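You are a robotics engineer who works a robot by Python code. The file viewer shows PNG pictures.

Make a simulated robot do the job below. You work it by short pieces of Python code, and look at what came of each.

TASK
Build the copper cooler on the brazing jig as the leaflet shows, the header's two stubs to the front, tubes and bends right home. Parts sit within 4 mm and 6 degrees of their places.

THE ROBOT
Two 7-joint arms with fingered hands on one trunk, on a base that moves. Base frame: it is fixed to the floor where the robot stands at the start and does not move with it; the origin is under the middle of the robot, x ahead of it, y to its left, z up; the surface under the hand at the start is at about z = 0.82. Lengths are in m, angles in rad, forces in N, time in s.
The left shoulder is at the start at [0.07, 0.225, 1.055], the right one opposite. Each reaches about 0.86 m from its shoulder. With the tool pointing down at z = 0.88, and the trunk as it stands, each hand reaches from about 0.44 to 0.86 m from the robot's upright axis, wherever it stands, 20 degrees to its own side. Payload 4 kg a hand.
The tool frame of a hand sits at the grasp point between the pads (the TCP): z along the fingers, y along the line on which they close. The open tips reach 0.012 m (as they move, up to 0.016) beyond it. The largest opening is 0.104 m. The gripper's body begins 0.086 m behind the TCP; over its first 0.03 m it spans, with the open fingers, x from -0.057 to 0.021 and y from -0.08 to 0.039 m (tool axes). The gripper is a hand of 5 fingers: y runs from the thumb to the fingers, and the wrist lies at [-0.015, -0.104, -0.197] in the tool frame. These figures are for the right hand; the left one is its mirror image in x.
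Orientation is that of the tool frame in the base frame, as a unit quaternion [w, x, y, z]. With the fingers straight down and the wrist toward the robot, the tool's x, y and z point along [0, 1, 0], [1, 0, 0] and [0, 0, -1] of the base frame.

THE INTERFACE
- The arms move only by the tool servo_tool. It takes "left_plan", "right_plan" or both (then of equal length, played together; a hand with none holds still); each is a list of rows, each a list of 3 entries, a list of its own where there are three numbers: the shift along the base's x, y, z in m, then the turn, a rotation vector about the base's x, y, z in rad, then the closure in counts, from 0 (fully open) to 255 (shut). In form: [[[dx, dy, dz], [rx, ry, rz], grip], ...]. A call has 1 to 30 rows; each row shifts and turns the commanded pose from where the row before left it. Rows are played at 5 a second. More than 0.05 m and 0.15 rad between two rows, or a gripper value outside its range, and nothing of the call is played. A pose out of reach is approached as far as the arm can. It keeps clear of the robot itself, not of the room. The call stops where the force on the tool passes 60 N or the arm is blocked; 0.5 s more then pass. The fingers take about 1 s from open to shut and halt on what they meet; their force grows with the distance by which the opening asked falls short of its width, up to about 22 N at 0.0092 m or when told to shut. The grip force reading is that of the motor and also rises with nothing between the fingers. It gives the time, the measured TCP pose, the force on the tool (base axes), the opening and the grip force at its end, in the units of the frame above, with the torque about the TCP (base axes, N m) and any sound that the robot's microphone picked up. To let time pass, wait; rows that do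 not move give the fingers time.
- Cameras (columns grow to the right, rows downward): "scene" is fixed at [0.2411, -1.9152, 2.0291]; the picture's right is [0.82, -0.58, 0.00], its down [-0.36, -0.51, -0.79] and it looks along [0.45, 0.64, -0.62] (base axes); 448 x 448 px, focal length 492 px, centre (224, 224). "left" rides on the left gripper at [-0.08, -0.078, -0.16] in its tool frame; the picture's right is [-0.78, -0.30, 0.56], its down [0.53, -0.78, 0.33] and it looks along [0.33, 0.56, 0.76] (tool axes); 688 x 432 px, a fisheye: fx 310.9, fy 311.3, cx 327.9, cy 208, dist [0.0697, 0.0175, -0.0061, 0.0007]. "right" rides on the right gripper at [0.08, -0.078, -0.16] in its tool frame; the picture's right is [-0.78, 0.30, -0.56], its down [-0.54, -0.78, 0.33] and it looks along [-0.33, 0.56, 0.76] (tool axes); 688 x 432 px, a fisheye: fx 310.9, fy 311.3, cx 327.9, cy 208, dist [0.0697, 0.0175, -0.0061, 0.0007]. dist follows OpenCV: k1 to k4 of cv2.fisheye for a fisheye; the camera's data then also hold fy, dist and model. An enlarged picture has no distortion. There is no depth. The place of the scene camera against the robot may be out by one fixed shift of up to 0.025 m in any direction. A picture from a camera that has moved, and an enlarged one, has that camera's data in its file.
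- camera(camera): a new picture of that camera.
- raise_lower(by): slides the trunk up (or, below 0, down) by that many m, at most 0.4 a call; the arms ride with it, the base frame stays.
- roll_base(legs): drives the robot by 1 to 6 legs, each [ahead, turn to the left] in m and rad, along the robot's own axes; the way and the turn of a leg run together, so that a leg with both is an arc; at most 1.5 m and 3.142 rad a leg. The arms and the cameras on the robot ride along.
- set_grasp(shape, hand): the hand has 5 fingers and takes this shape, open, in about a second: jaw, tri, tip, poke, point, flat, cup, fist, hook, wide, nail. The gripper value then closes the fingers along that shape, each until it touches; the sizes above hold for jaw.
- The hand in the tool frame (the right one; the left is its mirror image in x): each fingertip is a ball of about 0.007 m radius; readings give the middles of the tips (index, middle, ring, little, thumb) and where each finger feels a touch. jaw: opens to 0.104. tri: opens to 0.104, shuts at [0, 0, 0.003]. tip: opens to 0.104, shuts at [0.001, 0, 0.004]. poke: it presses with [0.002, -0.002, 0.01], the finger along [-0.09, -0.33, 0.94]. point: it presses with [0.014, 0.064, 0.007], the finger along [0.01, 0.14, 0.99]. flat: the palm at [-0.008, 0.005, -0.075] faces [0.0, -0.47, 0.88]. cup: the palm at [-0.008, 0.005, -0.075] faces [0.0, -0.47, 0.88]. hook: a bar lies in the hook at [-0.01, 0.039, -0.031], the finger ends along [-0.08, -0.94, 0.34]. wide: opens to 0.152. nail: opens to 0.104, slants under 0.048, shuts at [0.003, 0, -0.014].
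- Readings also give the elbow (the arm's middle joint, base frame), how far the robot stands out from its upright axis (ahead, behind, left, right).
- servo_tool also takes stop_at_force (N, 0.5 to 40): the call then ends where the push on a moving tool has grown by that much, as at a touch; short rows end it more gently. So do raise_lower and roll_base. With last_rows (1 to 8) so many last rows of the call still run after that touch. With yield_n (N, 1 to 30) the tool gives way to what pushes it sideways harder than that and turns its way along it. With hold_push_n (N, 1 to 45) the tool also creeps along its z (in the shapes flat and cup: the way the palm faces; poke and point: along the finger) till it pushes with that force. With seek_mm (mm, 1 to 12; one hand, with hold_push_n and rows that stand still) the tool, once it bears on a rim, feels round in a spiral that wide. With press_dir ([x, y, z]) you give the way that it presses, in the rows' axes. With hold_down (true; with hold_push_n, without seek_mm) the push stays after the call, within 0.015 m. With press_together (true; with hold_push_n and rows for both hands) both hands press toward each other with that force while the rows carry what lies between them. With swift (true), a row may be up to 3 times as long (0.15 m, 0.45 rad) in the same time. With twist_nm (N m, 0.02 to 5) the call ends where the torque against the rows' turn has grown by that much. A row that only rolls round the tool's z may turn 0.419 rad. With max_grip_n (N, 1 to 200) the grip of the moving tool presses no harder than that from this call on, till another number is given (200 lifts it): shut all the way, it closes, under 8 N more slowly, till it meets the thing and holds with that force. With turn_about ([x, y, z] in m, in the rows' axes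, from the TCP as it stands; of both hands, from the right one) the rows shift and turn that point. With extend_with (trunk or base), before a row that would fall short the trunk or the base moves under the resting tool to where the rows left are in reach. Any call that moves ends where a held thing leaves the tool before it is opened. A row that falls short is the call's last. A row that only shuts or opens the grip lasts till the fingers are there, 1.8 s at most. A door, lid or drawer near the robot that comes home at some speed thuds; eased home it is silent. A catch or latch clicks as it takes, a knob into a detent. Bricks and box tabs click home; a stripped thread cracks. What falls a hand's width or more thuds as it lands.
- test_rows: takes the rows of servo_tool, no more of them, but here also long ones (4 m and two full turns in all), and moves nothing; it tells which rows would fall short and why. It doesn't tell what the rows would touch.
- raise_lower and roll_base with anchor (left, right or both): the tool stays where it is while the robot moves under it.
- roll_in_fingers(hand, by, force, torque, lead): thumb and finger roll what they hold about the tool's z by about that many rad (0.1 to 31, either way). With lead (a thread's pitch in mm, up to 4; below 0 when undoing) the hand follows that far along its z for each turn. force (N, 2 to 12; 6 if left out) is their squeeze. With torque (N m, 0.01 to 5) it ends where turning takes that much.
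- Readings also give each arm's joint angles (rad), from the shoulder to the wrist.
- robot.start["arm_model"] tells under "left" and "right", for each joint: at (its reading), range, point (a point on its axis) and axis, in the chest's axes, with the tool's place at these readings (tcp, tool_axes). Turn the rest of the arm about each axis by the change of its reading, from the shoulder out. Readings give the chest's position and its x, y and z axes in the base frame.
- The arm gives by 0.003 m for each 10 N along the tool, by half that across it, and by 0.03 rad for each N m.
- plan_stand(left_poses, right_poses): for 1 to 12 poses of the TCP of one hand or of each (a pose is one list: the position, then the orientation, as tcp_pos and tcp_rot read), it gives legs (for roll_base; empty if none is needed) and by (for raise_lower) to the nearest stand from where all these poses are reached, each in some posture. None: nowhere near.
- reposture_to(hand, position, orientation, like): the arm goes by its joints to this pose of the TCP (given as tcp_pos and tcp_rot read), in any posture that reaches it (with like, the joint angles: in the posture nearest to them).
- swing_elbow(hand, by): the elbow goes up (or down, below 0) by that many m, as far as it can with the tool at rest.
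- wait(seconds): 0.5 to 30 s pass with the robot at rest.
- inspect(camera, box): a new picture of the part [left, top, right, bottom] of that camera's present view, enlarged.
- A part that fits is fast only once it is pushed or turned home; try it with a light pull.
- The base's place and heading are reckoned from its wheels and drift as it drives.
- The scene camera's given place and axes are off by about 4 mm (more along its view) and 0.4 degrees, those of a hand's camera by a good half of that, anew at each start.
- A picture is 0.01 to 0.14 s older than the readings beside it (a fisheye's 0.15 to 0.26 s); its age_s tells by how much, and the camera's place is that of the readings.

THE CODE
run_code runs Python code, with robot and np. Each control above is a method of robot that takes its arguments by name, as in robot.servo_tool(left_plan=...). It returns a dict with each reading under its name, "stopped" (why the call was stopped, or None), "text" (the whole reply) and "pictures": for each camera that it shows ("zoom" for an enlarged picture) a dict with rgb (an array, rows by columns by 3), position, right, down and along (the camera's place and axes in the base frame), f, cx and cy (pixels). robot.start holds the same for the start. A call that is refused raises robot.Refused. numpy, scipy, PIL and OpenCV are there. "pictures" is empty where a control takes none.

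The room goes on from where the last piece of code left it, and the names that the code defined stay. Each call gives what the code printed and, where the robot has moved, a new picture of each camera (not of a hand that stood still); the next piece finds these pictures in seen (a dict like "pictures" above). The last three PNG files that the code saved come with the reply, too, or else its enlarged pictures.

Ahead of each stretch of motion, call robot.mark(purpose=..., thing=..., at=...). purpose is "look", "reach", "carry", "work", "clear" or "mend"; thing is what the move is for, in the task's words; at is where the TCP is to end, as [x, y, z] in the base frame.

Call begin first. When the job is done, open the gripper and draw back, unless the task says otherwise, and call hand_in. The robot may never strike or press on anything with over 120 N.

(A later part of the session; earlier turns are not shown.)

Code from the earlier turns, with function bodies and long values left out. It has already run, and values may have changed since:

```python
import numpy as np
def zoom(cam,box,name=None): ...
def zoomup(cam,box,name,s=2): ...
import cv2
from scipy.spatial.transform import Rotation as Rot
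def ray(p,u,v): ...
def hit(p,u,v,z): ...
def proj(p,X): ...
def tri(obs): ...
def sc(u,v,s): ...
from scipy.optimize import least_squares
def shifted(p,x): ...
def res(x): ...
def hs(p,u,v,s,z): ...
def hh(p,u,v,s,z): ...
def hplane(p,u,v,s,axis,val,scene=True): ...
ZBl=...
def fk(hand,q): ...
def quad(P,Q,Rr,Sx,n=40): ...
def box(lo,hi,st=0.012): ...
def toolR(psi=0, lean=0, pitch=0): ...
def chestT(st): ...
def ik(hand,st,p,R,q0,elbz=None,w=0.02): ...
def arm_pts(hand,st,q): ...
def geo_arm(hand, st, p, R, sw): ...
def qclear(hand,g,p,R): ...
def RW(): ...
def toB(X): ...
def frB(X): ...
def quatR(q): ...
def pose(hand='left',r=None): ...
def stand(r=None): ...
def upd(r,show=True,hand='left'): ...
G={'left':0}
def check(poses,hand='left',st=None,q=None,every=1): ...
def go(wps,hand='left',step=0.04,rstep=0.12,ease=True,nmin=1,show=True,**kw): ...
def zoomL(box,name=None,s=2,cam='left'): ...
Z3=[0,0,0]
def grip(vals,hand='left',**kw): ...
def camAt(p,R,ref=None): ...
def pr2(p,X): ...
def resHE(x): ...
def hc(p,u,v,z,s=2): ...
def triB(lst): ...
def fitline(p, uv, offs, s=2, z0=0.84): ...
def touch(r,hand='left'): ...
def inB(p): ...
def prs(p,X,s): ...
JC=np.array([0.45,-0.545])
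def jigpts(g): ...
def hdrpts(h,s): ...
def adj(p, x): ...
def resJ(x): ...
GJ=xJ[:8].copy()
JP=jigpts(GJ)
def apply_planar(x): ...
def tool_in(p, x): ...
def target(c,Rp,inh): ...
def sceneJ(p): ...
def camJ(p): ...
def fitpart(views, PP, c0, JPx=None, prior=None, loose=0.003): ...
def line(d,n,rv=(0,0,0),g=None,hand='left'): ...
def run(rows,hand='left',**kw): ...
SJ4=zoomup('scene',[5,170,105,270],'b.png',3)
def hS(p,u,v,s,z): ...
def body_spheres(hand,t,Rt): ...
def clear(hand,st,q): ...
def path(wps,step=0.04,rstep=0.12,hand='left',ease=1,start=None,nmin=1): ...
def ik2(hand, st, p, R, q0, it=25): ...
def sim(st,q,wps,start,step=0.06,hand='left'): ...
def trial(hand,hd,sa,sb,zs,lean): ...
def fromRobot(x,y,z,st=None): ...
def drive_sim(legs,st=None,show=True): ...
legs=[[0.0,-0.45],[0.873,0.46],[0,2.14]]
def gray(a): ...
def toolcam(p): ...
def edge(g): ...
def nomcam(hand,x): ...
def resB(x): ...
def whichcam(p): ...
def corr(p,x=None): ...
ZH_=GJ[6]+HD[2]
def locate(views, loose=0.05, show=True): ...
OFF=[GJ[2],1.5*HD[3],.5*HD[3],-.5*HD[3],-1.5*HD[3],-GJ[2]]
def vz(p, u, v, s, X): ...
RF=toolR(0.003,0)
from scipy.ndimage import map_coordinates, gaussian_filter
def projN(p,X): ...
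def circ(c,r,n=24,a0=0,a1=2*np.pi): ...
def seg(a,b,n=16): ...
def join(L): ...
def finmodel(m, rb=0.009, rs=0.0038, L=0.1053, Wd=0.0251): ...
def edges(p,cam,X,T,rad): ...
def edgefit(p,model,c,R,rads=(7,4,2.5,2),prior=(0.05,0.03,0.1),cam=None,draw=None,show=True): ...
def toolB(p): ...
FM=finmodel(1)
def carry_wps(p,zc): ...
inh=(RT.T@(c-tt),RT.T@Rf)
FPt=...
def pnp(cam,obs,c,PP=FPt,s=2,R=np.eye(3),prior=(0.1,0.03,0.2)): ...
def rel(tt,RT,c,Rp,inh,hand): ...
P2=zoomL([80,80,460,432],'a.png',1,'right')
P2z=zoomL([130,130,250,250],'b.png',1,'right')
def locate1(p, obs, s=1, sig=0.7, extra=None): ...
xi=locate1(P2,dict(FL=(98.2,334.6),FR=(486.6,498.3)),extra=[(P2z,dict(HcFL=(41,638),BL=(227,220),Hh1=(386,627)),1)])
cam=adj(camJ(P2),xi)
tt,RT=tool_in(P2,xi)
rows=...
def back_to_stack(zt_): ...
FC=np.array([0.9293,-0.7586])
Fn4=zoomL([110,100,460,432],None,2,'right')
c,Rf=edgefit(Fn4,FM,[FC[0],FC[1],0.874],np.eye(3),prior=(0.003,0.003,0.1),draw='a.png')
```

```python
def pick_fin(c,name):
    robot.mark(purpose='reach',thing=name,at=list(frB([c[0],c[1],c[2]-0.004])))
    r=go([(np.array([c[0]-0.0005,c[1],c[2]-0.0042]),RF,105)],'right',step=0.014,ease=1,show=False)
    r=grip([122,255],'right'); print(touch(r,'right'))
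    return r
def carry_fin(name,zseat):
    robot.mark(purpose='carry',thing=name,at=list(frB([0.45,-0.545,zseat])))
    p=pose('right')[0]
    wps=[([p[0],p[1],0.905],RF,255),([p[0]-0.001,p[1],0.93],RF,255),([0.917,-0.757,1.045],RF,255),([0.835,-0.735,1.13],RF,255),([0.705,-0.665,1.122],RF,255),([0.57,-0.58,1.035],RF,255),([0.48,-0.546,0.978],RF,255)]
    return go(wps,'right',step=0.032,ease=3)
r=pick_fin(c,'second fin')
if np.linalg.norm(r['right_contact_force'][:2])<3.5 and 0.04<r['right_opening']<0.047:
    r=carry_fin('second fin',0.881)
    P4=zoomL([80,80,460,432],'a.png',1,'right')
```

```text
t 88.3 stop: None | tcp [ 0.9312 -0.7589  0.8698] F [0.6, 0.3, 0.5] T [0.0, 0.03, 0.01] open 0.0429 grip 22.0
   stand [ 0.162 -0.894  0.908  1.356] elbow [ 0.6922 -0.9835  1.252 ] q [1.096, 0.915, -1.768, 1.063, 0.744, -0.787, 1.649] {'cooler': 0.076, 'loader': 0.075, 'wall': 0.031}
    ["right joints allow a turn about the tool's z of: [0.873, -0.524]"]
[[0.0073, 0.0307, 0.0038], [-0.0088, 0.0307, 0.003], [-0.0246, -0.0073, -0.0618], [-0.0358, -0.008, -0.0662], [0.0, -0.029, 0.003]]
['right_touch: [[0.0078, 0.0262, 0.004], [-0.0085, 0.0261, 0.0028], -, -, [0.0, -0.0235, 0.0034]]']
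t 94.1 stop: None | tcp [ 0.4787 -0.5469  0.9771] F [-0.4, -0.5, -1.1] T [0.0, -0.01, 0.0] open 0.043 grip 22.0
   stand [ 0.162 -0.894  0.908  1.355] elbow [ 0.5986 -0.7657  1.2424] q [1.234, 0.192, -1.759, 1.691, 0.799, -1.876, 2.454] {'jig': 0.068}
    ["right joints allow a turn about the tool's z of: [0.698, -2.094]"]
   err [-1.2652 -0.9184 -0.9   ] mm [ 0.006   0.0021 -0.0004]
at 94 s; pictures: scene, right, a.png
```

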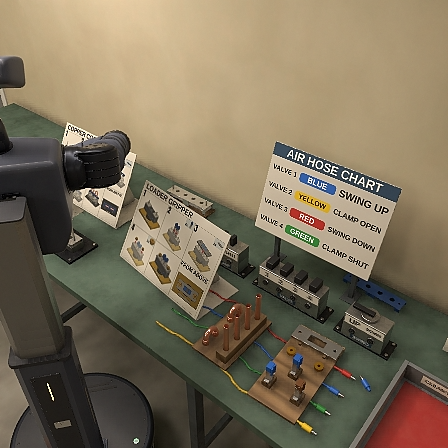

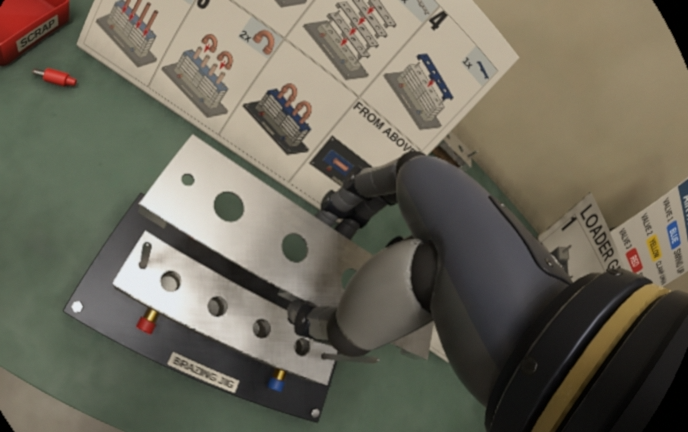

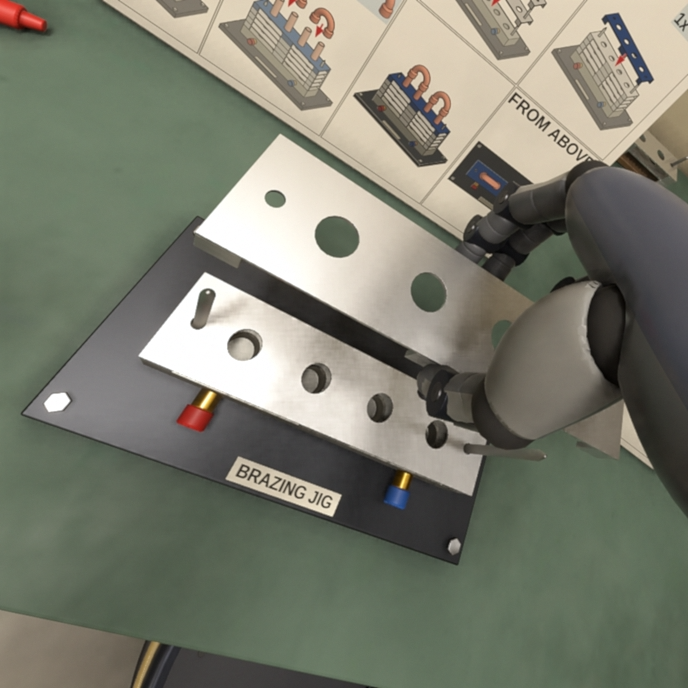

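```python
def blob(p,uv,rad):
    g=gray(p['rgb']); u0,v0=int(round(uv[0])),int(round(uv[1])); w=g[v0-rad:v0+rad+1,u0-rad:u0+rad+1]
    th=(np.percentile(w,97)*0.55+np.median(w)*0.45)*0.85
    n,lab,stt,cen=cv2.connectedComponentsWithStats((w>th).astype(np.uint8))
    k=min((i for i in range(1,n) if stt[i,4]>25),key=lambda i:np.hypot(*(cen[i]-rad))); return cen[k]+[u0-rad,v0-rad]
def dot(p,uv,rad=5):
    g=gray(p['rgb']); h=gaussian_filter(g,0.8)-gaussian_filter(g,2.0); u0,v0=int(round(uv[0])),int(round(uv[1])); w=h[v0-rad:v0+rad+1,u0-rad:u0+rad+1]
    j,i=np.unravel_index(w.argmax(),w.shape); s_=h[v0-rad+j-1:v0-rad+j+2,u0-rad+i-1:u0-rad+i+2].clip(0)**2
    return np.array([u0-rad+i+(s_.sum(0)@[-1,0,1])/s_.sum(),v0-rad+j+(s_.sum(1)@[-1,0,1])/s_.sum()])
def autojig(p,bolts=('FL','FR'),pins=('pL','pR')):
    cm=camJ(p); obs={k:blob(p,proj(cm,JP[k]),22 if np.linalg.norm(proj(cm,np.array(JP[k])+[0,0.005,0])-proj(cm,JP[k]))>6 else 14) for k in bolts}
    if pins:
        import io,contextlib
        with contextlib.redirect_stdout(io.StringIO()): y=locate1(p,obs)
        for k in pins: obs[k]=dot(p,proj(adj(cm,y),JP[k]))
    print('  ',{k:np.round(v,1) for k,v in obs.items()})
    return locate1(p,obs)
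def measure_fin(p,inh,hand='right',model=None,**kw):
    xi=autojig(p,**kw); cam=adj(camJ(p),xi); tt,RT=tool_in(p,xi)
    c,Rf=edgefit(p,model or FM,tt+RT@inh[0],RT@inh[1],cam=cam)
    return tt,RT,c,Rf,(RT.T@(c-tt),RT.T@Rf)
tt,RT,c,Rf,inh=measure_fin(P4,inh); print(inh[0])
```

```text
{'FL': array([ 56.4, 401.9]), 'FR': array([453.9, 545.7]), 'pL': array([207.3, 292.1]), 'pR': array([544.7, 455.8])}
  cam corr [ 0.0003 -0.0014  0.0009 -0.0016 -0.0006 -0.0019] [ 0.  -0.3  0.4  0.2 -0.2  0.  -0.   0.1]
  fit c [ 0.4806 -0.5473  0.9829] rot [ 0.0009 -0.0125 -0.0007] n 126 / 126 med 0.28 in 0.88
[ 0.0013  0.0015 -0.0047]
at 94 s; pictures: none, as the robot has not moved
```

```python
def thread(tt,RT,inh,ztop,hand='right',box=[80,80,460,432],model=None,bolts=('FL','FR'),force=3):
    p1,R1=rel(tt,RT,[JC[0],JC[1],GJ[4]+0.007],np.eye(3),inh,hand)
    r=go([(p1+[0.005,0,0.016],R1,255),(p1,R1,255)],hand,step=0.014,ease=1,show=False)
    P=zoomL(box,None,1,hand)
    tt,RT,c,Rf,inh=measure_fin(P,inh,hand,model,pins=(),bolts=bolts)
    eL=np.array(JP['pL'])-(c+Rf@FPt['hl']); eR=np.array(JP['pR'])-(c+Rf@FPt['hr']); print('  off L',eL*1000,'R',eR*1000)
    if max(np.linalg.norm(eL[:2]),np.linalg.norm(eR[:2]))>0.004: return None,inh
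    p1,R1=target([JC[0],JC[1],c[2]],np.eye(3),inh); d=p1-tt; rv=Rot.from_matrix(R1@RT.T).as_rotvec()*[0.8,0.5,1]
    rest=c[2]-ztop+0.003-0.018; n=int(np.ceil(rest/0.005))
    rows=line([d[0],d[1],-0.002],1,rv,hand=hand)+line([0,0,-0.016],4,hand=hand)+line([0,0,-rest],n,hand=hand)
    r=run(rows,hand,stop_at_force=force); print('  went down',tt[2]-pose(hand)[0][2],'wanted',c[2]-ztop)
    return r,inh
r,inh=thread(tt,RT,inh,ZH_+0.028)
```

```text
{'FL': array([109.3, 333. ]), 'FR': array([493.8, 498.9])}
  cam corr [-0.0003 -0.0013  0.0002 -0.0004  0.      0.0003] [-0.  -0.   0.1  0. ]
  fit c [ 0.4477 -0.5439  0.954 ] rot [-0.0066 -0.0049 -0.0094] n 126 / 126 med 0.28 in 0.79
  off L [  1.4755  -1.0447 -12.8904] R [ 3.2104 -1.0568 -7.5373]
t 99.6 stop: stopped in row 17 (right hand): the force on the tool changed by as much as was asked; the commanded pose now lies on the row's line, as far along as the tool got | tcp [ 0.4498 -0.5451  0.8802] F [-0.7, -0.3, 0.5] T [0.0, -0.06, 0.0] open 0.0428 grip 22.1
   stand [ 0.162 -0.894  0.908  1.354] elbow [ 0.5617 -0.7595  1.1919] q [1.079, 0.082, -1.868, 1.473, 0.688, -1.719, 2.491] {'jig': -0.03}
    ["right joints allow a turn about the tool's z of: [1.047, -6.283]", "stopped in row 17 (right hand): the force on the tool changed by as much as was asked; the commanded pose now lies on the row's line, as far along as the tool got"]
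  went down 0.06884984158863183 wanted 0.07019029995200543
at 100 s; pictures: scene, right, 135_zoom.png
```

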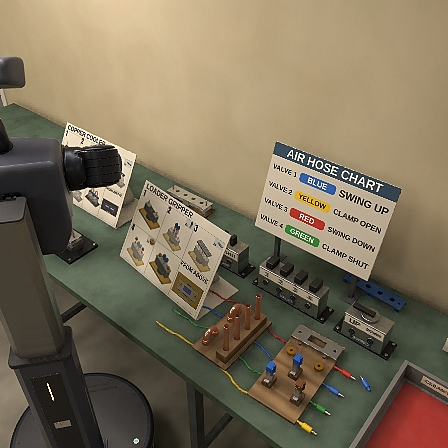

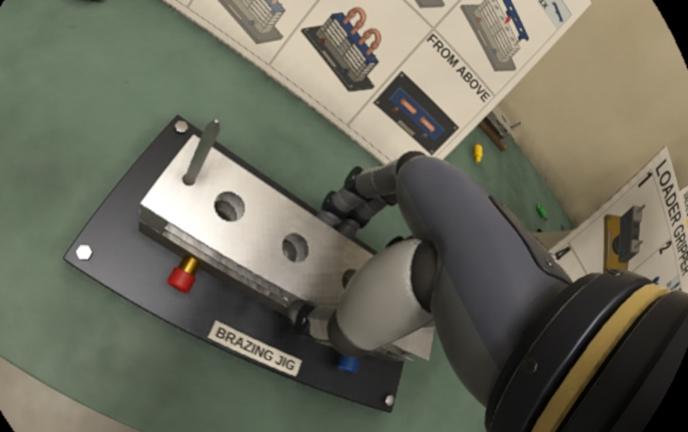

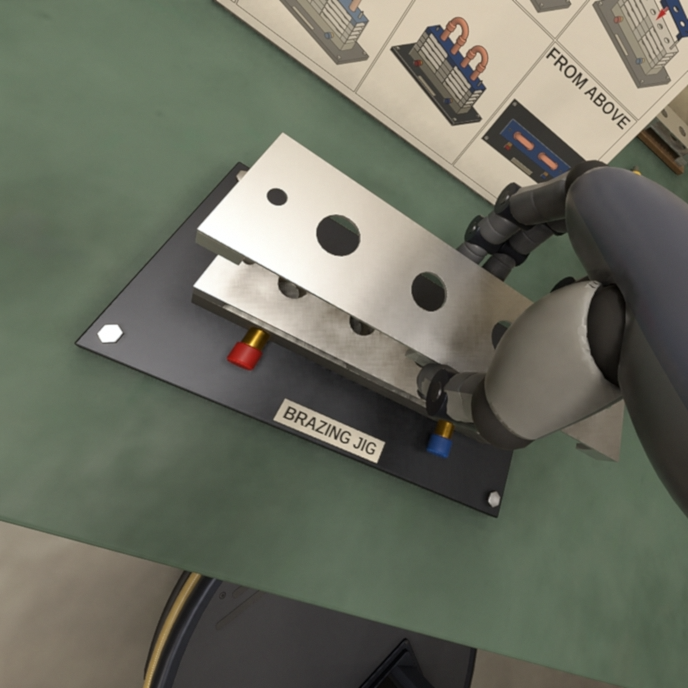

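```python
def fetch_fin(name,zt_,zseat):
    r=back_to_stack(zt_)
    p=zoomL([110,100,460,432],None,2,'right')
    c,Rf=edgefit(p,FMs,[FC[0],FC[1],zt_],np.eye(3),prior=(0.003,0.003,0.1))
    assert np.linalg.norm(c-[FC[0],FC[1],zt_])<0.004
    r=pick_fin(c,name)
    assert np.linalg.norm(r['right_contact_force'][:2])<3.5 and 0.04<r['right_opening']<0.047
    return carry_fin(name,zseat)
FMs=(FM[0][16:],FM[1][16:])
r=fetch_fin('third fin',0.8605,0.895)
P5=zoomL([80,80,460,432],'a.png',1,'right')
tt,RT,c,Rf,inh=measure_fin(P5,inh); print(inh[0])
```

```text
t 105.9 stop: None | tcp [ 0.929  -0.7589  0.8887] F [-0.1, -0.6, -0.7] T [0.01, -0.02, 0.02] open 0.0626 grip 0.0
   stand [ 0.162 -0.894  0.908  1.356] elbow [ 0.6963 -0.9934  1.2692] q [1.164, 0.953, -1.826, 1.14, 0.757, -0.812, 1.669] {'cooler': 0.065, 'wall': 0.034}
    ["right joints allow a turn about the tool's z of: [1.047, -0.524]"]
   err [-0.2916 -0.3442 -1.8   ] mm [0.0032 0.0025 0.0012]
  fit c [ 0.9295 -0.7592  0.8615] rot [-0.0028  0.0002  0.0023] n 107 / 110 med 0.28 in 0.86
t 108.4 stop: None | tcp [ 0.9298 -0.7603  0.8576] F [-0.1, -0.1, 0.0] T [-0.04, -0.01, -0.03] open 0.0421 grip 22.1
   stand [ 0.162 -0.894  0.908  1.356] elbow [ 0.6881 -0.9775  1.2475] q [1.096, 0.894, -1.817, 1.037, 0.744, -0.752, 1.688] {'cooler': 0.079, 'loader': 0.069, 'wall': 0.034}
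    ["right joints allow a turn about the tool's z of: [0.873, -0.524]"]
[[0.0083, 0.0301, 0.0037], [-0.0088, 0.03, 0.0047], [-0.025, -0.007, -0.0635], [-0.0356, -0.0071, -0.067], [0.0, -0.0294, 0.0035]]
['right_touch: [[0.0075, 0.0262, 0.0037], [-0.0093, 0.0261, 0.0036], -, -, [0.0006, -0.0241, 0.0027]]']
t 114.3 stop: None | tcp [ 0.4795 -0.544   0.9804] F [0.1, -0.2, -1.1] T [0.04, -0.01, 0.01] open 0.0414 grip 22.0
   stand [ 0.162 -0.894  0.908  1.353] elbow [ 0.6015 -0.7563  1.2532] q [1.274, 0.18, -1.794, 1.689, 0.845, -1.857, 2.471] {'jig': 0.069}
    ["right joints allow a turn about the tool's z of: [0.698, -2.094]"]
   err [-0.5115  1.9854  2.4   ] mm [ 0.0012 -0.0016  0.0012]
   {'FL': array([ 63.3, 399.8]), 'FR': array([454.8, 544.4]), 'pL': array([216. , 291.3]), 'pR': array([545.4, 454.1])}
  cam corr [-0.0008 -0.001  -0.0011 -0.0015 -0.0015 -0.0027] [ 0.4 -0.2  0.2  0.  -0.4  0.1 -0.2  0.2]
  fit c [ 0.4785 -0.5441  0.9824] rot [ 0.0041 -0.0129  0.0045] n 126 / 126 med 0.29 in 0.89
[ 0.0012 -0.0003 -0.0028]
at 114 s; pictures: scene, right, a.png
```

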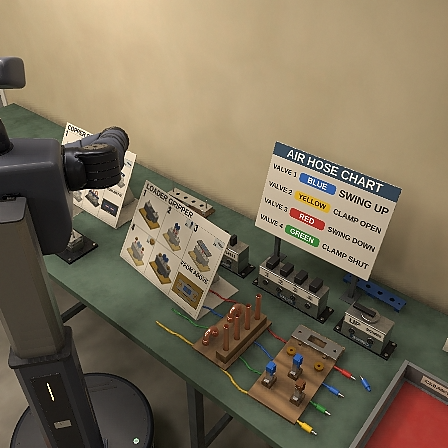

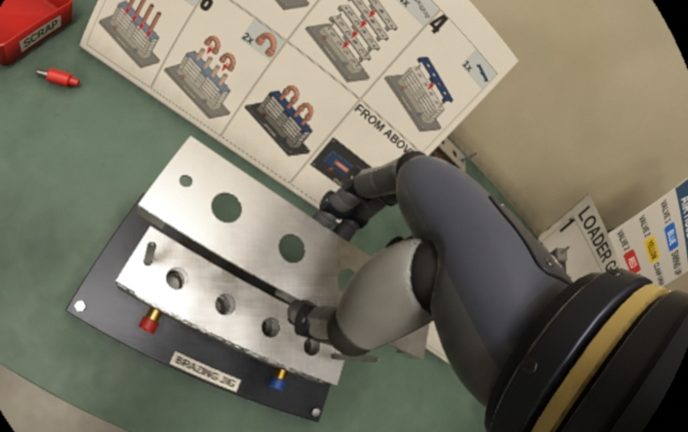

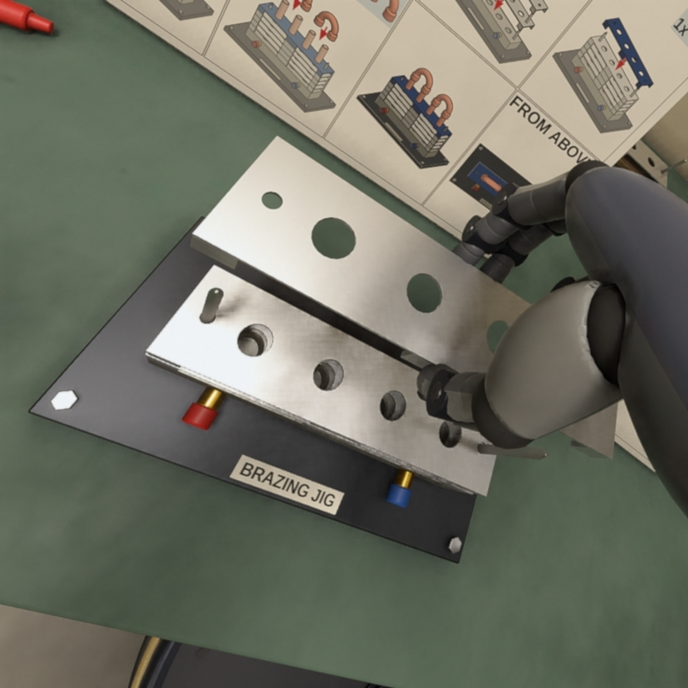

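```python
r,inh=thread(tt,RT,inh,ZH_+0.042)
```

```text
{'FL': array([ 99.7, 336.5]), 'FR': array([487.9, 502.9])}
  cam corr [-0.0001 -0.0003 -0.0001  0.      0.     -0.0011] [ 0. -0. -0.  0.]
  fit c [ 0.4503 -0.5451  0.9533] rot [0.0006 0.0006 0.006 ] n 126 / 126 med 0.45 in 0.87
  off L [  0.24     0.0734 -12.9032] R [-0.8623  0.07   -6.2223]
t 119.3 stop: stopped in row 14 (right hand): the force on the tool changed by as much as was asked; the commanded pose now lies on the row's line, as far along as the tool got | tcp [ 0.4508 -0.5456  0.8968] F [1.2, 1.0, 0.3] T [0.02, -0.04, -0.01] open 0.0412 grip 21.7
   stand [ 0.162 -0.894  0.908  1.357] elbow [ 0.5629 -0.7533  1.2041] q [1.117, 0.079, -1.869, 1.496, 0.742, -1.751, 2.501] {'jig': -0.014}
    ["right joints allow a turn about the tool's z of: [0.873, -6.283]", "stopped in row 14 (right hand): the force on the tool changed by as much as was asked; the commanded pose now lies on the row's line, as far along as the tool got"]
  went down 0.05353823762475329 wanted 0.05553923439952624
at 119 s; pictures: scene, right, 147_zoom.png
```

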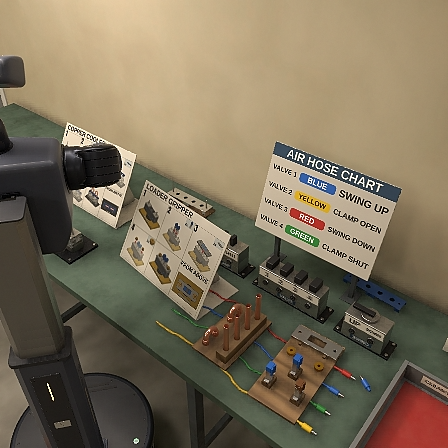

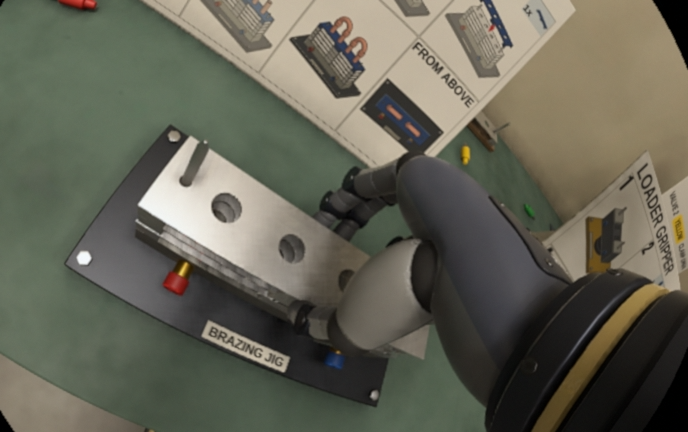

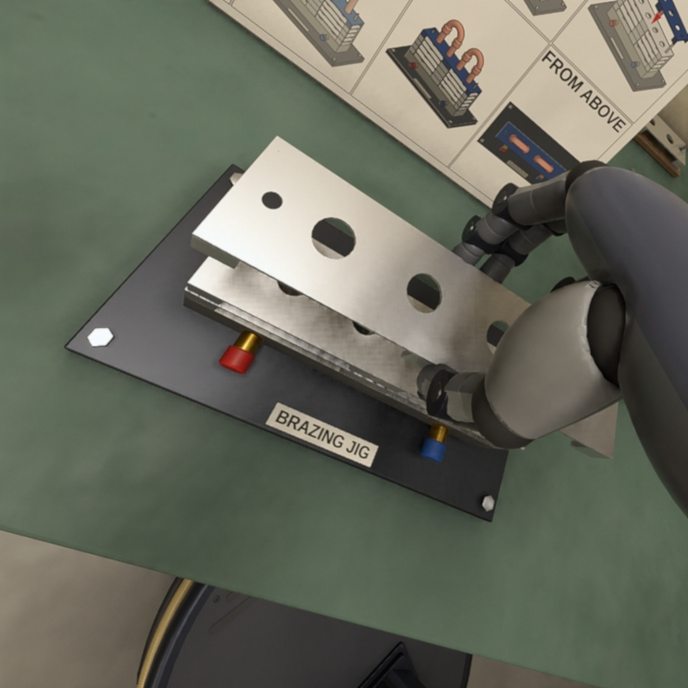

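```python
r=fetch_fin('fourth fin',0.847,0.909)
P6=zoomL([80,80,460,432],'a.png',1,'right')
tt,RT,c,Rf,inh=measure_fin(P6,inh); print(inh[0])
```

```text
t 125.6 stop: None | tcp [ 0.9296 -0.7576  0.8767] F [-0.5, -0.5, 0.4] T [0.01, 0.01, 0.01] open 0.0658 grip 0.0
   stand [ 0.162 -0.894  0.908  1.356] elbow [ 0.6922 -0.9848  1.2595] q [1.122, 0.922, -1.799, 1.086, 0.745, -0.794, 1.674] {'cooler': 0.072, 'loader': 0.077, 'wall': 0.033}
    ["right joints allow a turn about the tool's z of: [1.047, -0.698]"]
   err [ 0.2537  0.9606 -0.3   ] mm [ 0.004  -0.0019 -0.006 ]
  fit c [ 0.929  -0.7583  0.8479] rot [ 0.0011 -0.0004  0.0034] n 108 / 110 med 0.28 in 0.76
t 128.5 stop: None | tcp [ 0.9288 -0.758   0.8442] F [0.8, 0.0, 0.0] T [-0.01, -0.03, 0.06] open 0.0427 grip 21.8
   stand [ 0.162 -0.894  0.908  1.357] elbow [ 0.6874 -0.9686  1.2406] q [1.07, 0.852, -1.829, 0.97, 0.744, -0.717, 1.696] {'loader': 0.061, 'wall': 0.034}
    ["right joints allow a turn about the tool's z of: [0.873, -0.524]"]
[[0.0092, 0.0294, 0.0042], [-0.0088, 0.03, 0.0038], [-0.0248, -0.0073, -0.0597], [-0.036, -0.0085, -0.0663], [-0.0003, -0.0288, 0.003]]
['right_touch: [[0.0087, 0.0264, 0.004], [-0.0094, 0.026, 0.0038], -, -, [-0.0002, -0.0243, 0.0027]]']
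t 134.4 stop: None | tcp [ 0.4795 -0.5457  0.9767] F [0.3, -0.3, -0.9] T [0.0, -0.03, 0.04] open 0.0413 grip 21.7
   stand [ 0.162 -0.894  0.908  1.354] elbow [ 0.6013 -0.7638  1.2461] q [1.251, 0.188, -1.778, 1.691, 0.817, -1.862, 2.459] {'jig': 0.067}
    ["right joints allow a turn about the tool's z of: [0.698, -2.094]"]
   err [-0.5263  0.3362 -1.3   ] mm [ 0.0056 -0.0007  0.004 ]
   {'FL': array([ 57.1, 402.5]), 'FR': array([454.3, 548. ]), 'pL': array([210.1, 293. ]), 'pR': array([545.9, 457.8])}
  cam corr [ 0.0017  0.0005  0.0001 -0.0009 -0.0015 -0.0015] [ 0.1 -0.3  0.3 -0.1 -0.2  0.1 -0.   0.2]
  fit c [ 0.4801 -0.546   0.9806] rot [-0.0028 -0.0027  0.0008] n 126 / 126 med 0.29 in 0.84
[-0.0006 -0.0013 -0.0036]
at 134 s; pictures: scene, right, a.png
```

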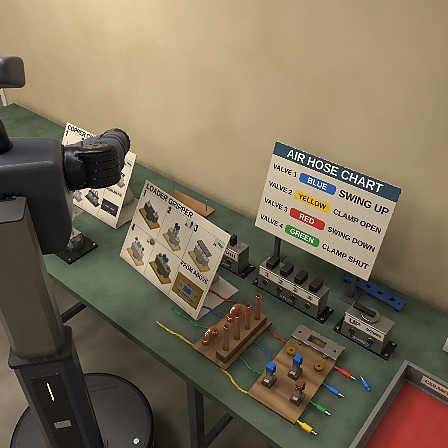

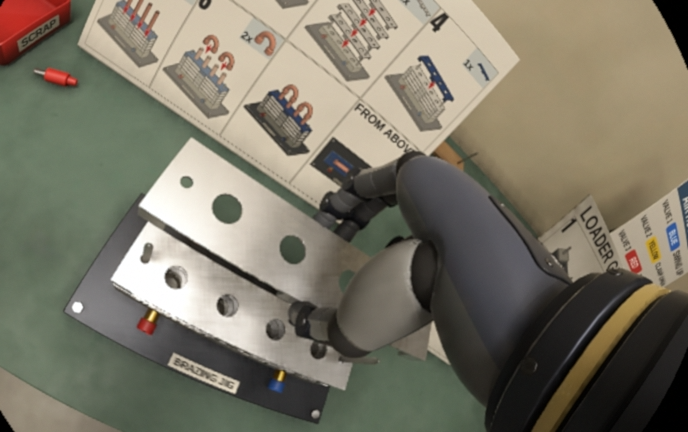

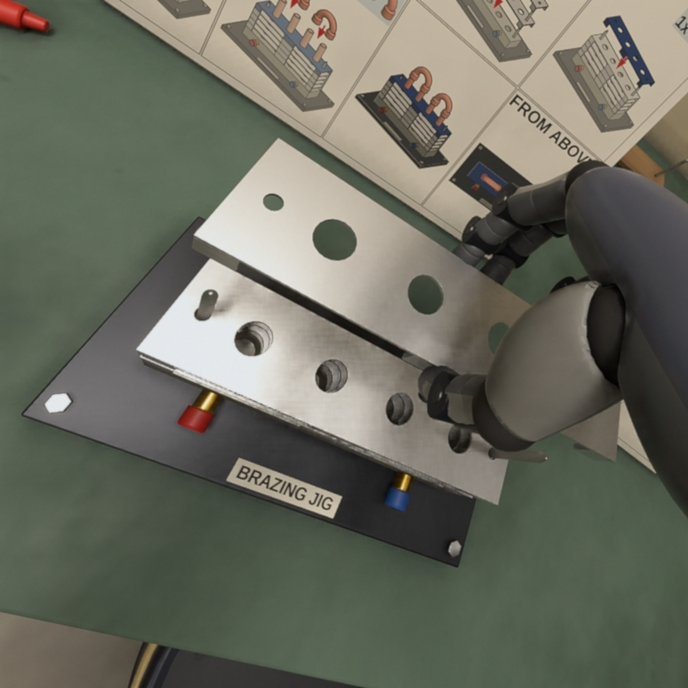

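```python
FMall=join([circ([0,o,0],0.009) for o in OFF[1:4]]+[seg([-.0251,.1053,0],[-.0251,-.1053,0],30),seg([-.0251,.1053,0],[.015,.1053,0],10),seg([-.0251,-.1053,0],[0.01,-.1053,0],8)])
xi=autojig(P6); edgefit(P6,FMall,[JC[0],JC[1],ZH_+0.042],np.eye(3),cam=adj(camJ(P6),xi),rads=(3,2,2)); print(ZH_+0.042)
r,inh=thread(tt,RT,inh,ZH_+0.056)
```

```text
{'FL': array([ 57.1, 402.5]), 'FR': array([454.3, 548. ]), 'pL': array([210.1, 293. ]), 'pR': array([545.9, 457.8])}
  cam corr [ 0.0017  0.0005  0.0001 -0.0009 -0.0015 -0.0015] [ 0.1 -0.3  0.3 -0.1 -0.2  0.1 -0.   0.2]
  fit c [ 0.4497 -0.5447  0.8983] rot [ 0.0051  0.0522 -0.0006] n 118 / 120 med 0.29 in 1.0
0.8977613894443374
   {'FL': array([102.3, 334.8]), 'FR': array([489.9, 501.9])}
  cam corr [ 0.0013  0.0004 -0.0002  0.0002 -0.0002 -0.0008] [ 0.  -0.  -0.1  0. ]
  fit c [ 0.4478 -0.5464  0.9536] rot [0.0061 0.0035 0.0065] n 126 / 126 med 0.26 in 0.94
  off L [  2.8017   1.39   -13.6824] R [ 1.6121  1.3827 -5.9856]
t 138.7 stop: stopped in row 11 (right hand): the force on the tool changed by as much as was asked; the commanded pose now lies on the row's line, as far along as the tool got | tcp [ 0.4518 -0.545   0.9104] F [0.2, -1.4, 0.0] T [-0.04, 0.0, -0.02] open 0.0413 grip 21.7
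   stand [ 0.162 -0.894  0.908  1.357] elbow [ 0.5684 -0.7562  1.2141] q [1.133, 0.084, -1.862, 1.527, 0.742, -1.775, 2.513] {'jig': -0.003}
    ["right joints allow a turn about the tool's z of: [0.873, -6.283]", "stopped in row 11 (right hand): the force on the tool changed by as much as was asked; the commanded pose now lies on the row's line, as far along as the tool got"]
  went down 0.04110084035121808 wanted 0.041810403800022766
at 139 s; pictures: scene, right, 159_zoom.png
```

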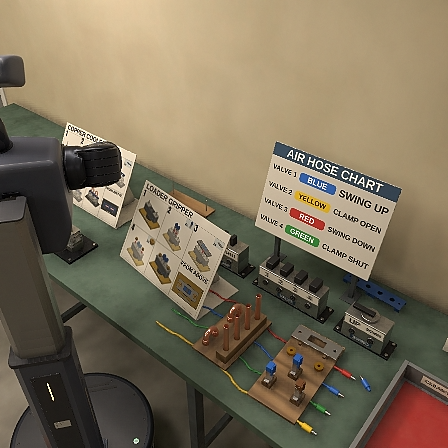

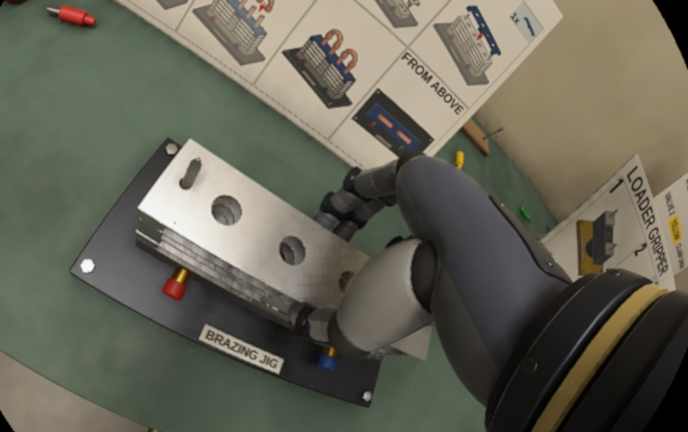

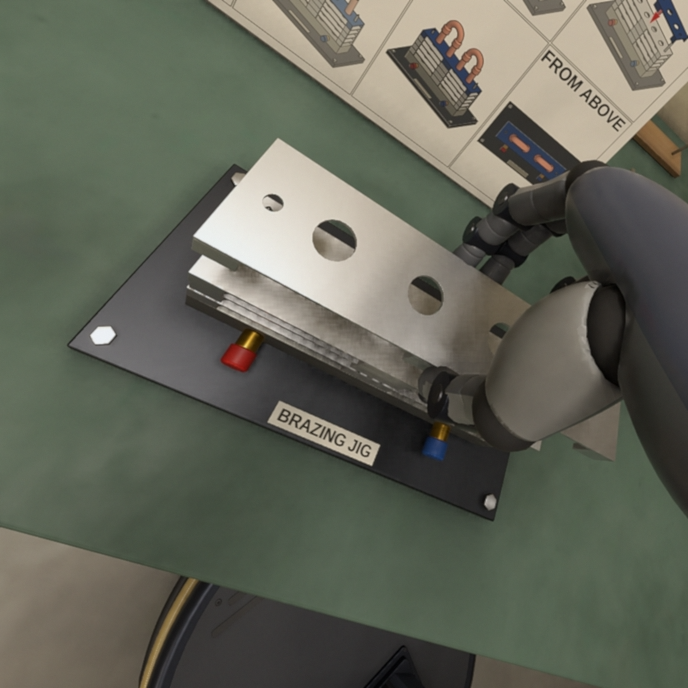

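```python
robot.mark(purpose='clear',thing='fourth fin',at=list(frB([0.51,-0.60,1.03])))
upd(robot.servo_tool(right_plan=[[Z3,Z3,100]]),False,'right'); G['right']=100
p,R=pose('right')
r=go([(p+[0,0,0.055],RF,100),([0.51,-0.60,1.03],toolR(0.1),100)],'right',step=0.04)
P7=zoomL([60,160,400,432],'a.png',1,'right')
xi=autojig(P7); edgefit(P7,join([circ([0,o,0],0.009) for o in OFF[1:5]]+[seg([s*.0251,.1053,0],[s*.0251,-.1053,0],30) for s in (1,-1)]+[seg([-.0251,s*.1053,0],[.0251,s*.1053,0],10) for s in (1,-1)]),[JC[0],JC[1],ZH_+0.056],np.eye(3),cam=adj(camJ(P7),xi),rads=(3,2,2)); print(ZH_+0.056)
legs=[[0,0.24],[-0.65,0.70],[-0.21,-0.5]]
drive_sim(legs)
```

```text
t 141.7 stop: None | tcp [ 0.5096 -0.5991  1.0274] F [0.3, 0.3, -0.7] T [0.01, 0.02, -0.02] open 0.0619 grip 0.0
   stand [ 0.162 -0.894  0.908  1.359] elbow [ 0.6486 -0.7957  1.3116] q [1.442, 0.37, -1.874, 1.99, 0.925, -1.824, 2.485] {}
    ["right joints allow a turn about the tool's z of: [0.698, -1.92]"]
   err [-0.3722  0.948  -2.6   ] mm [-0.0041  0.0017 -0.0058]
Traceback (most recent call last):
  File "code66", line 7, in <module>
    xi=autojig(P7); edgefit(P7,join([circ([0,o,0],0.009) for o in OFF[1:5]]+[seg([s*.0251,.1053,0],[s*.0251,-.1053,0],30) for s in (1,-1)]+[seg([-.0251,s*.1053,0],[.0251,s*.1053,0],10) for s in (1,-1)]),[JC[0],JC[1],ZH_+0.056],np.eye(3),cam=adj(camJ(P7),xi),rads=(3,2,2)); print(ZH_+0.056)
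  File "code60", line 12, in autojig
    cm=camJ(p); obs={k:blob(p,proj(cm,JP[k]),22 if np.linalg.norm(proj(cm,np.array(JP[k])+[0,0.005,0])-proj(cm,JP[k]))>6 else 14) for k in bolts}
                       ~~~~^^^^^^^^^^^^^^^^^^^^^^^^^^^^^^^^^^^^^^^^^^^^^^^^^^^^^^^^^^^^^^^^^^^^^^^^^^^^^^^^^^^^^^^^^^^^^^^^^^^^^^
  File "code60", line 4, in blob
    th=(np.percentile(w,97)*0.55+np.median(w)*0.45)*0.85
        ~~~~~~~~~~~~~^^^^^^
IndexError: index -1 is out of bounds for axis 0 with size 0
at 142 s; pictures: scene, right, a.png
```

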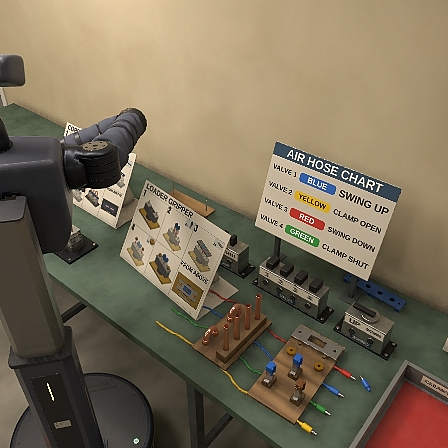

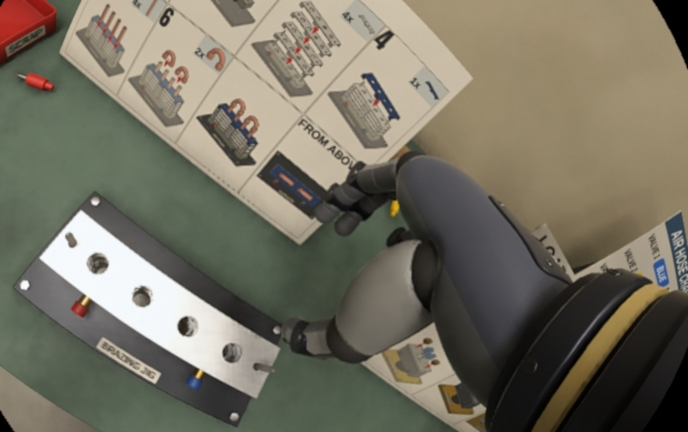

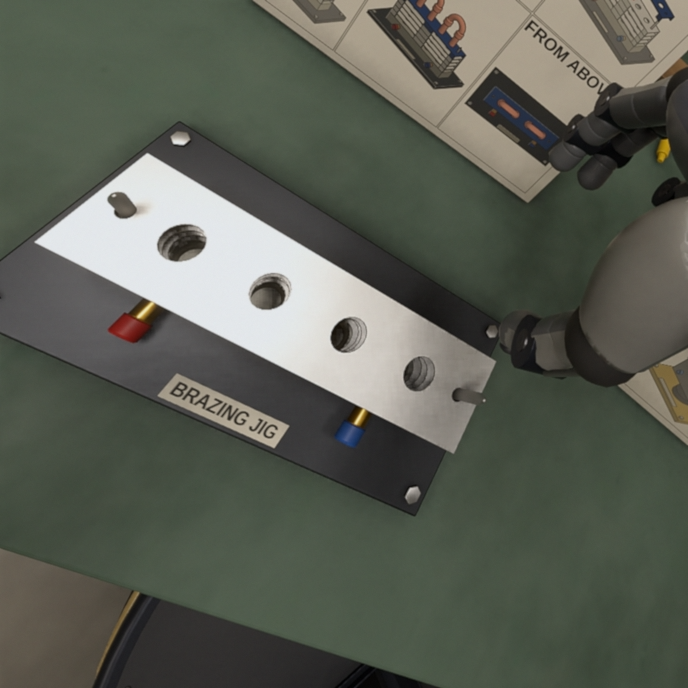

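```python
FMtop=join([circ([0,o,0],0.009) for o in OFF[1:5]]+[seg([s*.0251,.1053,0],[s*.0251,-.1053,0],30) for s in (1,-1)]+[seg([-.0251,s*.1053,0],[.0251,s*.1053,0],10) for s in (1,-1)])
xi=autojig(P7,bolts=('BL','FR'),pins=('pR',)); edgefit(P7,FMtop,[JC[0],JC[1],ZH_+0.056],np.eye(3),cam=adj(camJ(P7),xi),rads=(3,2,2)); print(ZH_+0.056)
legs=[[0,0.24],[-0.65,0.70],[-0.21,-0.5]]
st=drive_sim(legs)
for p in ([0.958,-1.676,0.835],[0.958,-1.786,0.835],[0.958,-1.69,0.835]):
    q,e=ik('right',st,p,toolR(-0.07,-0.22),[1.1,0.9,-1.8,1.0,0.7,-0.8,1.6],1.25); print(e,np.round(q,1),arm_pts('right',st,q)[0][3],{k:v for k,v in clear('right',st,q).items() if v<0.1})
ZW=zoomup('scene',[370,270,448,400],'a.png',1)
```

```text
{'BL': array([179.6, 138.3]), 'FR': array([412.3, 494.2]), 'pR': array([483.7, 400. ])}
  cam corr [-0.001  -0.0003  0.0004 -0.0001 -0.0016 -0.0013] [ 0.  -0.4  0.5 -0.2 -0.4  0.4]
  fit c [ 0.4497 -0.5443  0.9132] rot [-0.0012 -0.0028 -0.0009] n 175 / 176 med 0.26 in 0.96
0.9117613894443374
[ 0.162 -0.894  1.148  1.359]
[ 0.116 -1.529  1.848  1.359]
[ 0.122 -1.736  1.348  1.359]
leg dist 0.302 amax 0.162 {('right', 'jig'): 0.063, ('right', 'rack'): 0.093}
1.4057223557761451e-05 [ 0.1  1.4 -1.4  0.9 -0.  -0.1  2.9] [ 0.6714 -1.7723  1.2743] {'chart': 0.024, 'valves': 0.042, 'wall': 0.011}
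0.535874285822954 [ 0.4  1.4 -2.   0.8 -1.6 -0.2  3. ] [ 0.6756 -1.7701  1.2903] {'valves': 0.056, 'wall': 0.001, 'plates': 0.053}
1.366683357387905e-05 [-0.   1.4 -1.1  0.9 -0.1 -0.1  2.9] [ 0.6688 -1.784   1.2728] {'chart': 0.035, 'valves': 0.044, 'wall': 0.011}
at 142 s; pictures: a.png
```

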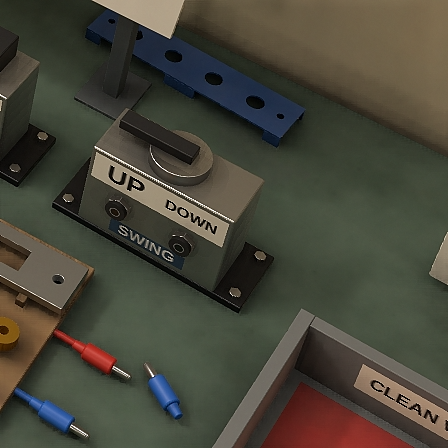

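```python
cS=sceneJ(SJ4); tcp=np.array([0.4503,-0.5403,0.845])
for n,uv in dict(PIP=(868,724),DIP=(872,803),MCP=(793,608)).items():
    d=ray(cS,*sc(*uv,3)); o=cS['position']; X=o+d*((tcp[1]-0.018)-o[1])/d[1]; print(n,X-tcp)
for n,(u,v) in dict(hl=(173,236),hr=(720,545),cFR=(718,618),cBR=(802,524)).items(): print(n,hS(ZBl,u,v,2,0.835))
print('wall',hS(ZBl,500,305,2,0.821),hS(ZBl,890,493,2,0.821))
for st in [(0.13,-1.87,1.2,1.355),(0.13,-1.95,1.3,1.355),(0.13,-1.9,1.3,1.30)]:
  q=np.array([1.1,0.9,-1.8,1.0,0.7,-0.8,1.6])
  for p in ([0.958,-1.676,0.835],[0.958,-1.786,0.835],[0.958,-1.69,0.835]):
    q,e=ik2('right',st,p,toolR(-0.07,-0.22),q); print(st,round(e,4),np.round(q,1),arm_pts('right',st,q)[0][3],{k:v for k,v in clear('right',st,q).items() if v<0.1})
```

```text
PIP [ 0.0387 -0.018   0.0382]
DIP [ 0.0342 -0.018   0.0126]
MCP [ 0.0251 -0.018   0.0868]
hl [ 0.9621 -1.4876  0.835 ]
hr [ 0.9488 -1.6717  0.835 ]
cFR [ 0.9217 -1.6831  0.835 ]
cBR [ 0.9719 -1.6867  0.835 ]
wall [ 1.0137 -1.5746  0.821 ] [ 1.015  -1.6989  0.821 ]
(0.13, -1.87, 1.2, 1.355) 0.0 [ 0.9  1.1 -1.8  0.8  0.9 -0.4  1.9] [ 0.6735 -1.8662  1.2383] {'chart': 0.024, 'valves': 0.042, 'wall': 0.011}
(0.13, -1.87, 1.2, 1.355) 0.0001 [ 0.7  1.3 -1.7  0.9  0.6 -0.2  2.2] [ 0.6795 -1.9336  1.265 ] {'valves': 0.079, 'wall': 0.012, 'plates': 0.006}
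(0.13, -1.87, 1.2, 1.355) 0.0 [ 0.9  1.1 -1.8  0.8  0.9 -0.3  1.9] [ 0.6767 -1.8715  1.2462] {'chart': 0.035, 'valves': 0.044, 'wall': 0.011}
(0.13, -1.95, 1.3, 1.355) 0.0 [ 0.8  1.  -1.7  0.6  1.1 -0.4  1.7] [ 0.6595 -1.872   1.2217] {'chart': 0.024, 'valves': 0.042, 'wall': 0.011}
(0.13, -1.95, 1.3, 1.355) 0.0 [ 0.7  1.2 -1.7  0.9  0.7 -0.3  2.1] [ 0.6819 -1.9493  1.2598] {'valves': 0.079, 'wall': 0.012, 'plates': 0.006}
(0.13, -1.95, 1.3, 1.355) 0.0 [ 0.9  1.  -1.8  0.6  1.1 -0.4  1.8] [ 0.6655 -1.8802  1.2314] {'chart': 0.035, 'valves': 0.044, 'wall': 0.011}
(0.13, -1.9, 1.3, 1.3) 0.0 [ 0.9  1.3 -1.8  1.   0.9 -0.5  1.9] [ 0.6887 -1.8925  1.2313] {'chart': 0.024, 'valves': 0.042, 'wall': 0.011}
(0.13, -1.9, 1.3, 1.3) 0.0 [ 0.8  1.5 -1.8  1.1  0.6 -0.3  2.2] [ 0.6887 -1.9512  1.2636] {'valves': 0.079, 'wall': 0.012, 'plates': 0.006}
(0.13, -1.9, 1.3, 1.3) 0.0 [ 0.9  1.3 -1.8  1.   0.9 -0.5  1.9] [ 0.6895 -1.9017  1.2357] {'chart': 0.035, 'valves': 0.044, 'wall': 0.011}
at 142 s; pictures: none, as the robot has not moved
```

```python
legs=[[0,0.27],[-0.72,0.62],[-0.31,-0.52]]
st=drive_sim(legs)
robot.mark(purpose='reach',thing='blue top plate',at=list(frB([0.949,-1.676,0.835])))
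r=upd(robot.roll_base(legs=legs),True,'right')
```

```text
[ 0.162 -0.894  1.178  1.359]
[ 0.104 -1.6    1.798  1.359]
[ 0.094 -1.906  1.278  1.359]
leg dist 0.304 amax 0.162 {('right', 'jig'): 0.063}
t 148.6 stop: None | tcp [ 0.301  -1.5239  1.0283] F [-0.3, 0.2, 0.6] T [0.04, -0.01, 0.0] open 0.0619 grip 0.1
   stand [ 0.076 -1.927  1.261  1.359] elbow [ 0.504  -1.6584  1.309 ] q [1.438, 0.367, -1.871, 1.984, 0.925, -1.829, 2.48] {}
at 149 s; pictures: scene, right, left
```

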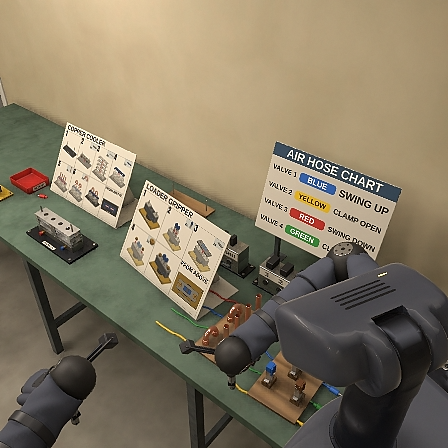

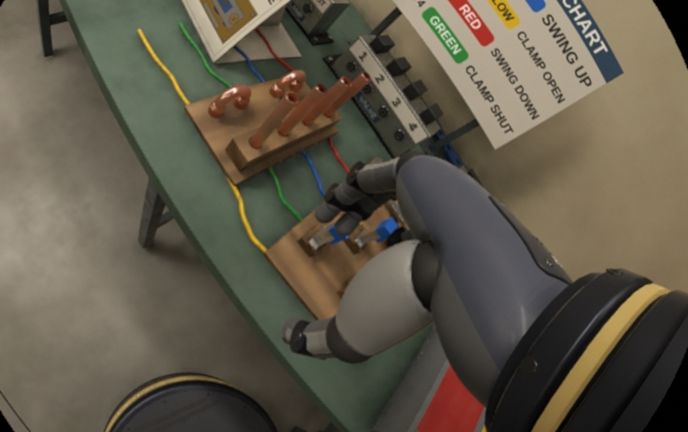

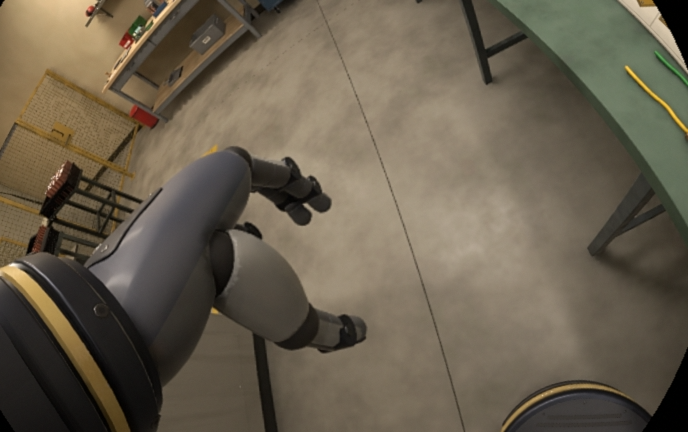

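```python
RK1=zoomL([175,15,385,225],'a.png',2,'right')
SJ6=zoomup('scene',[20,195,100,275],'b.png',2)
```

```text
at 149 s; pictures: a.png, b.png
```

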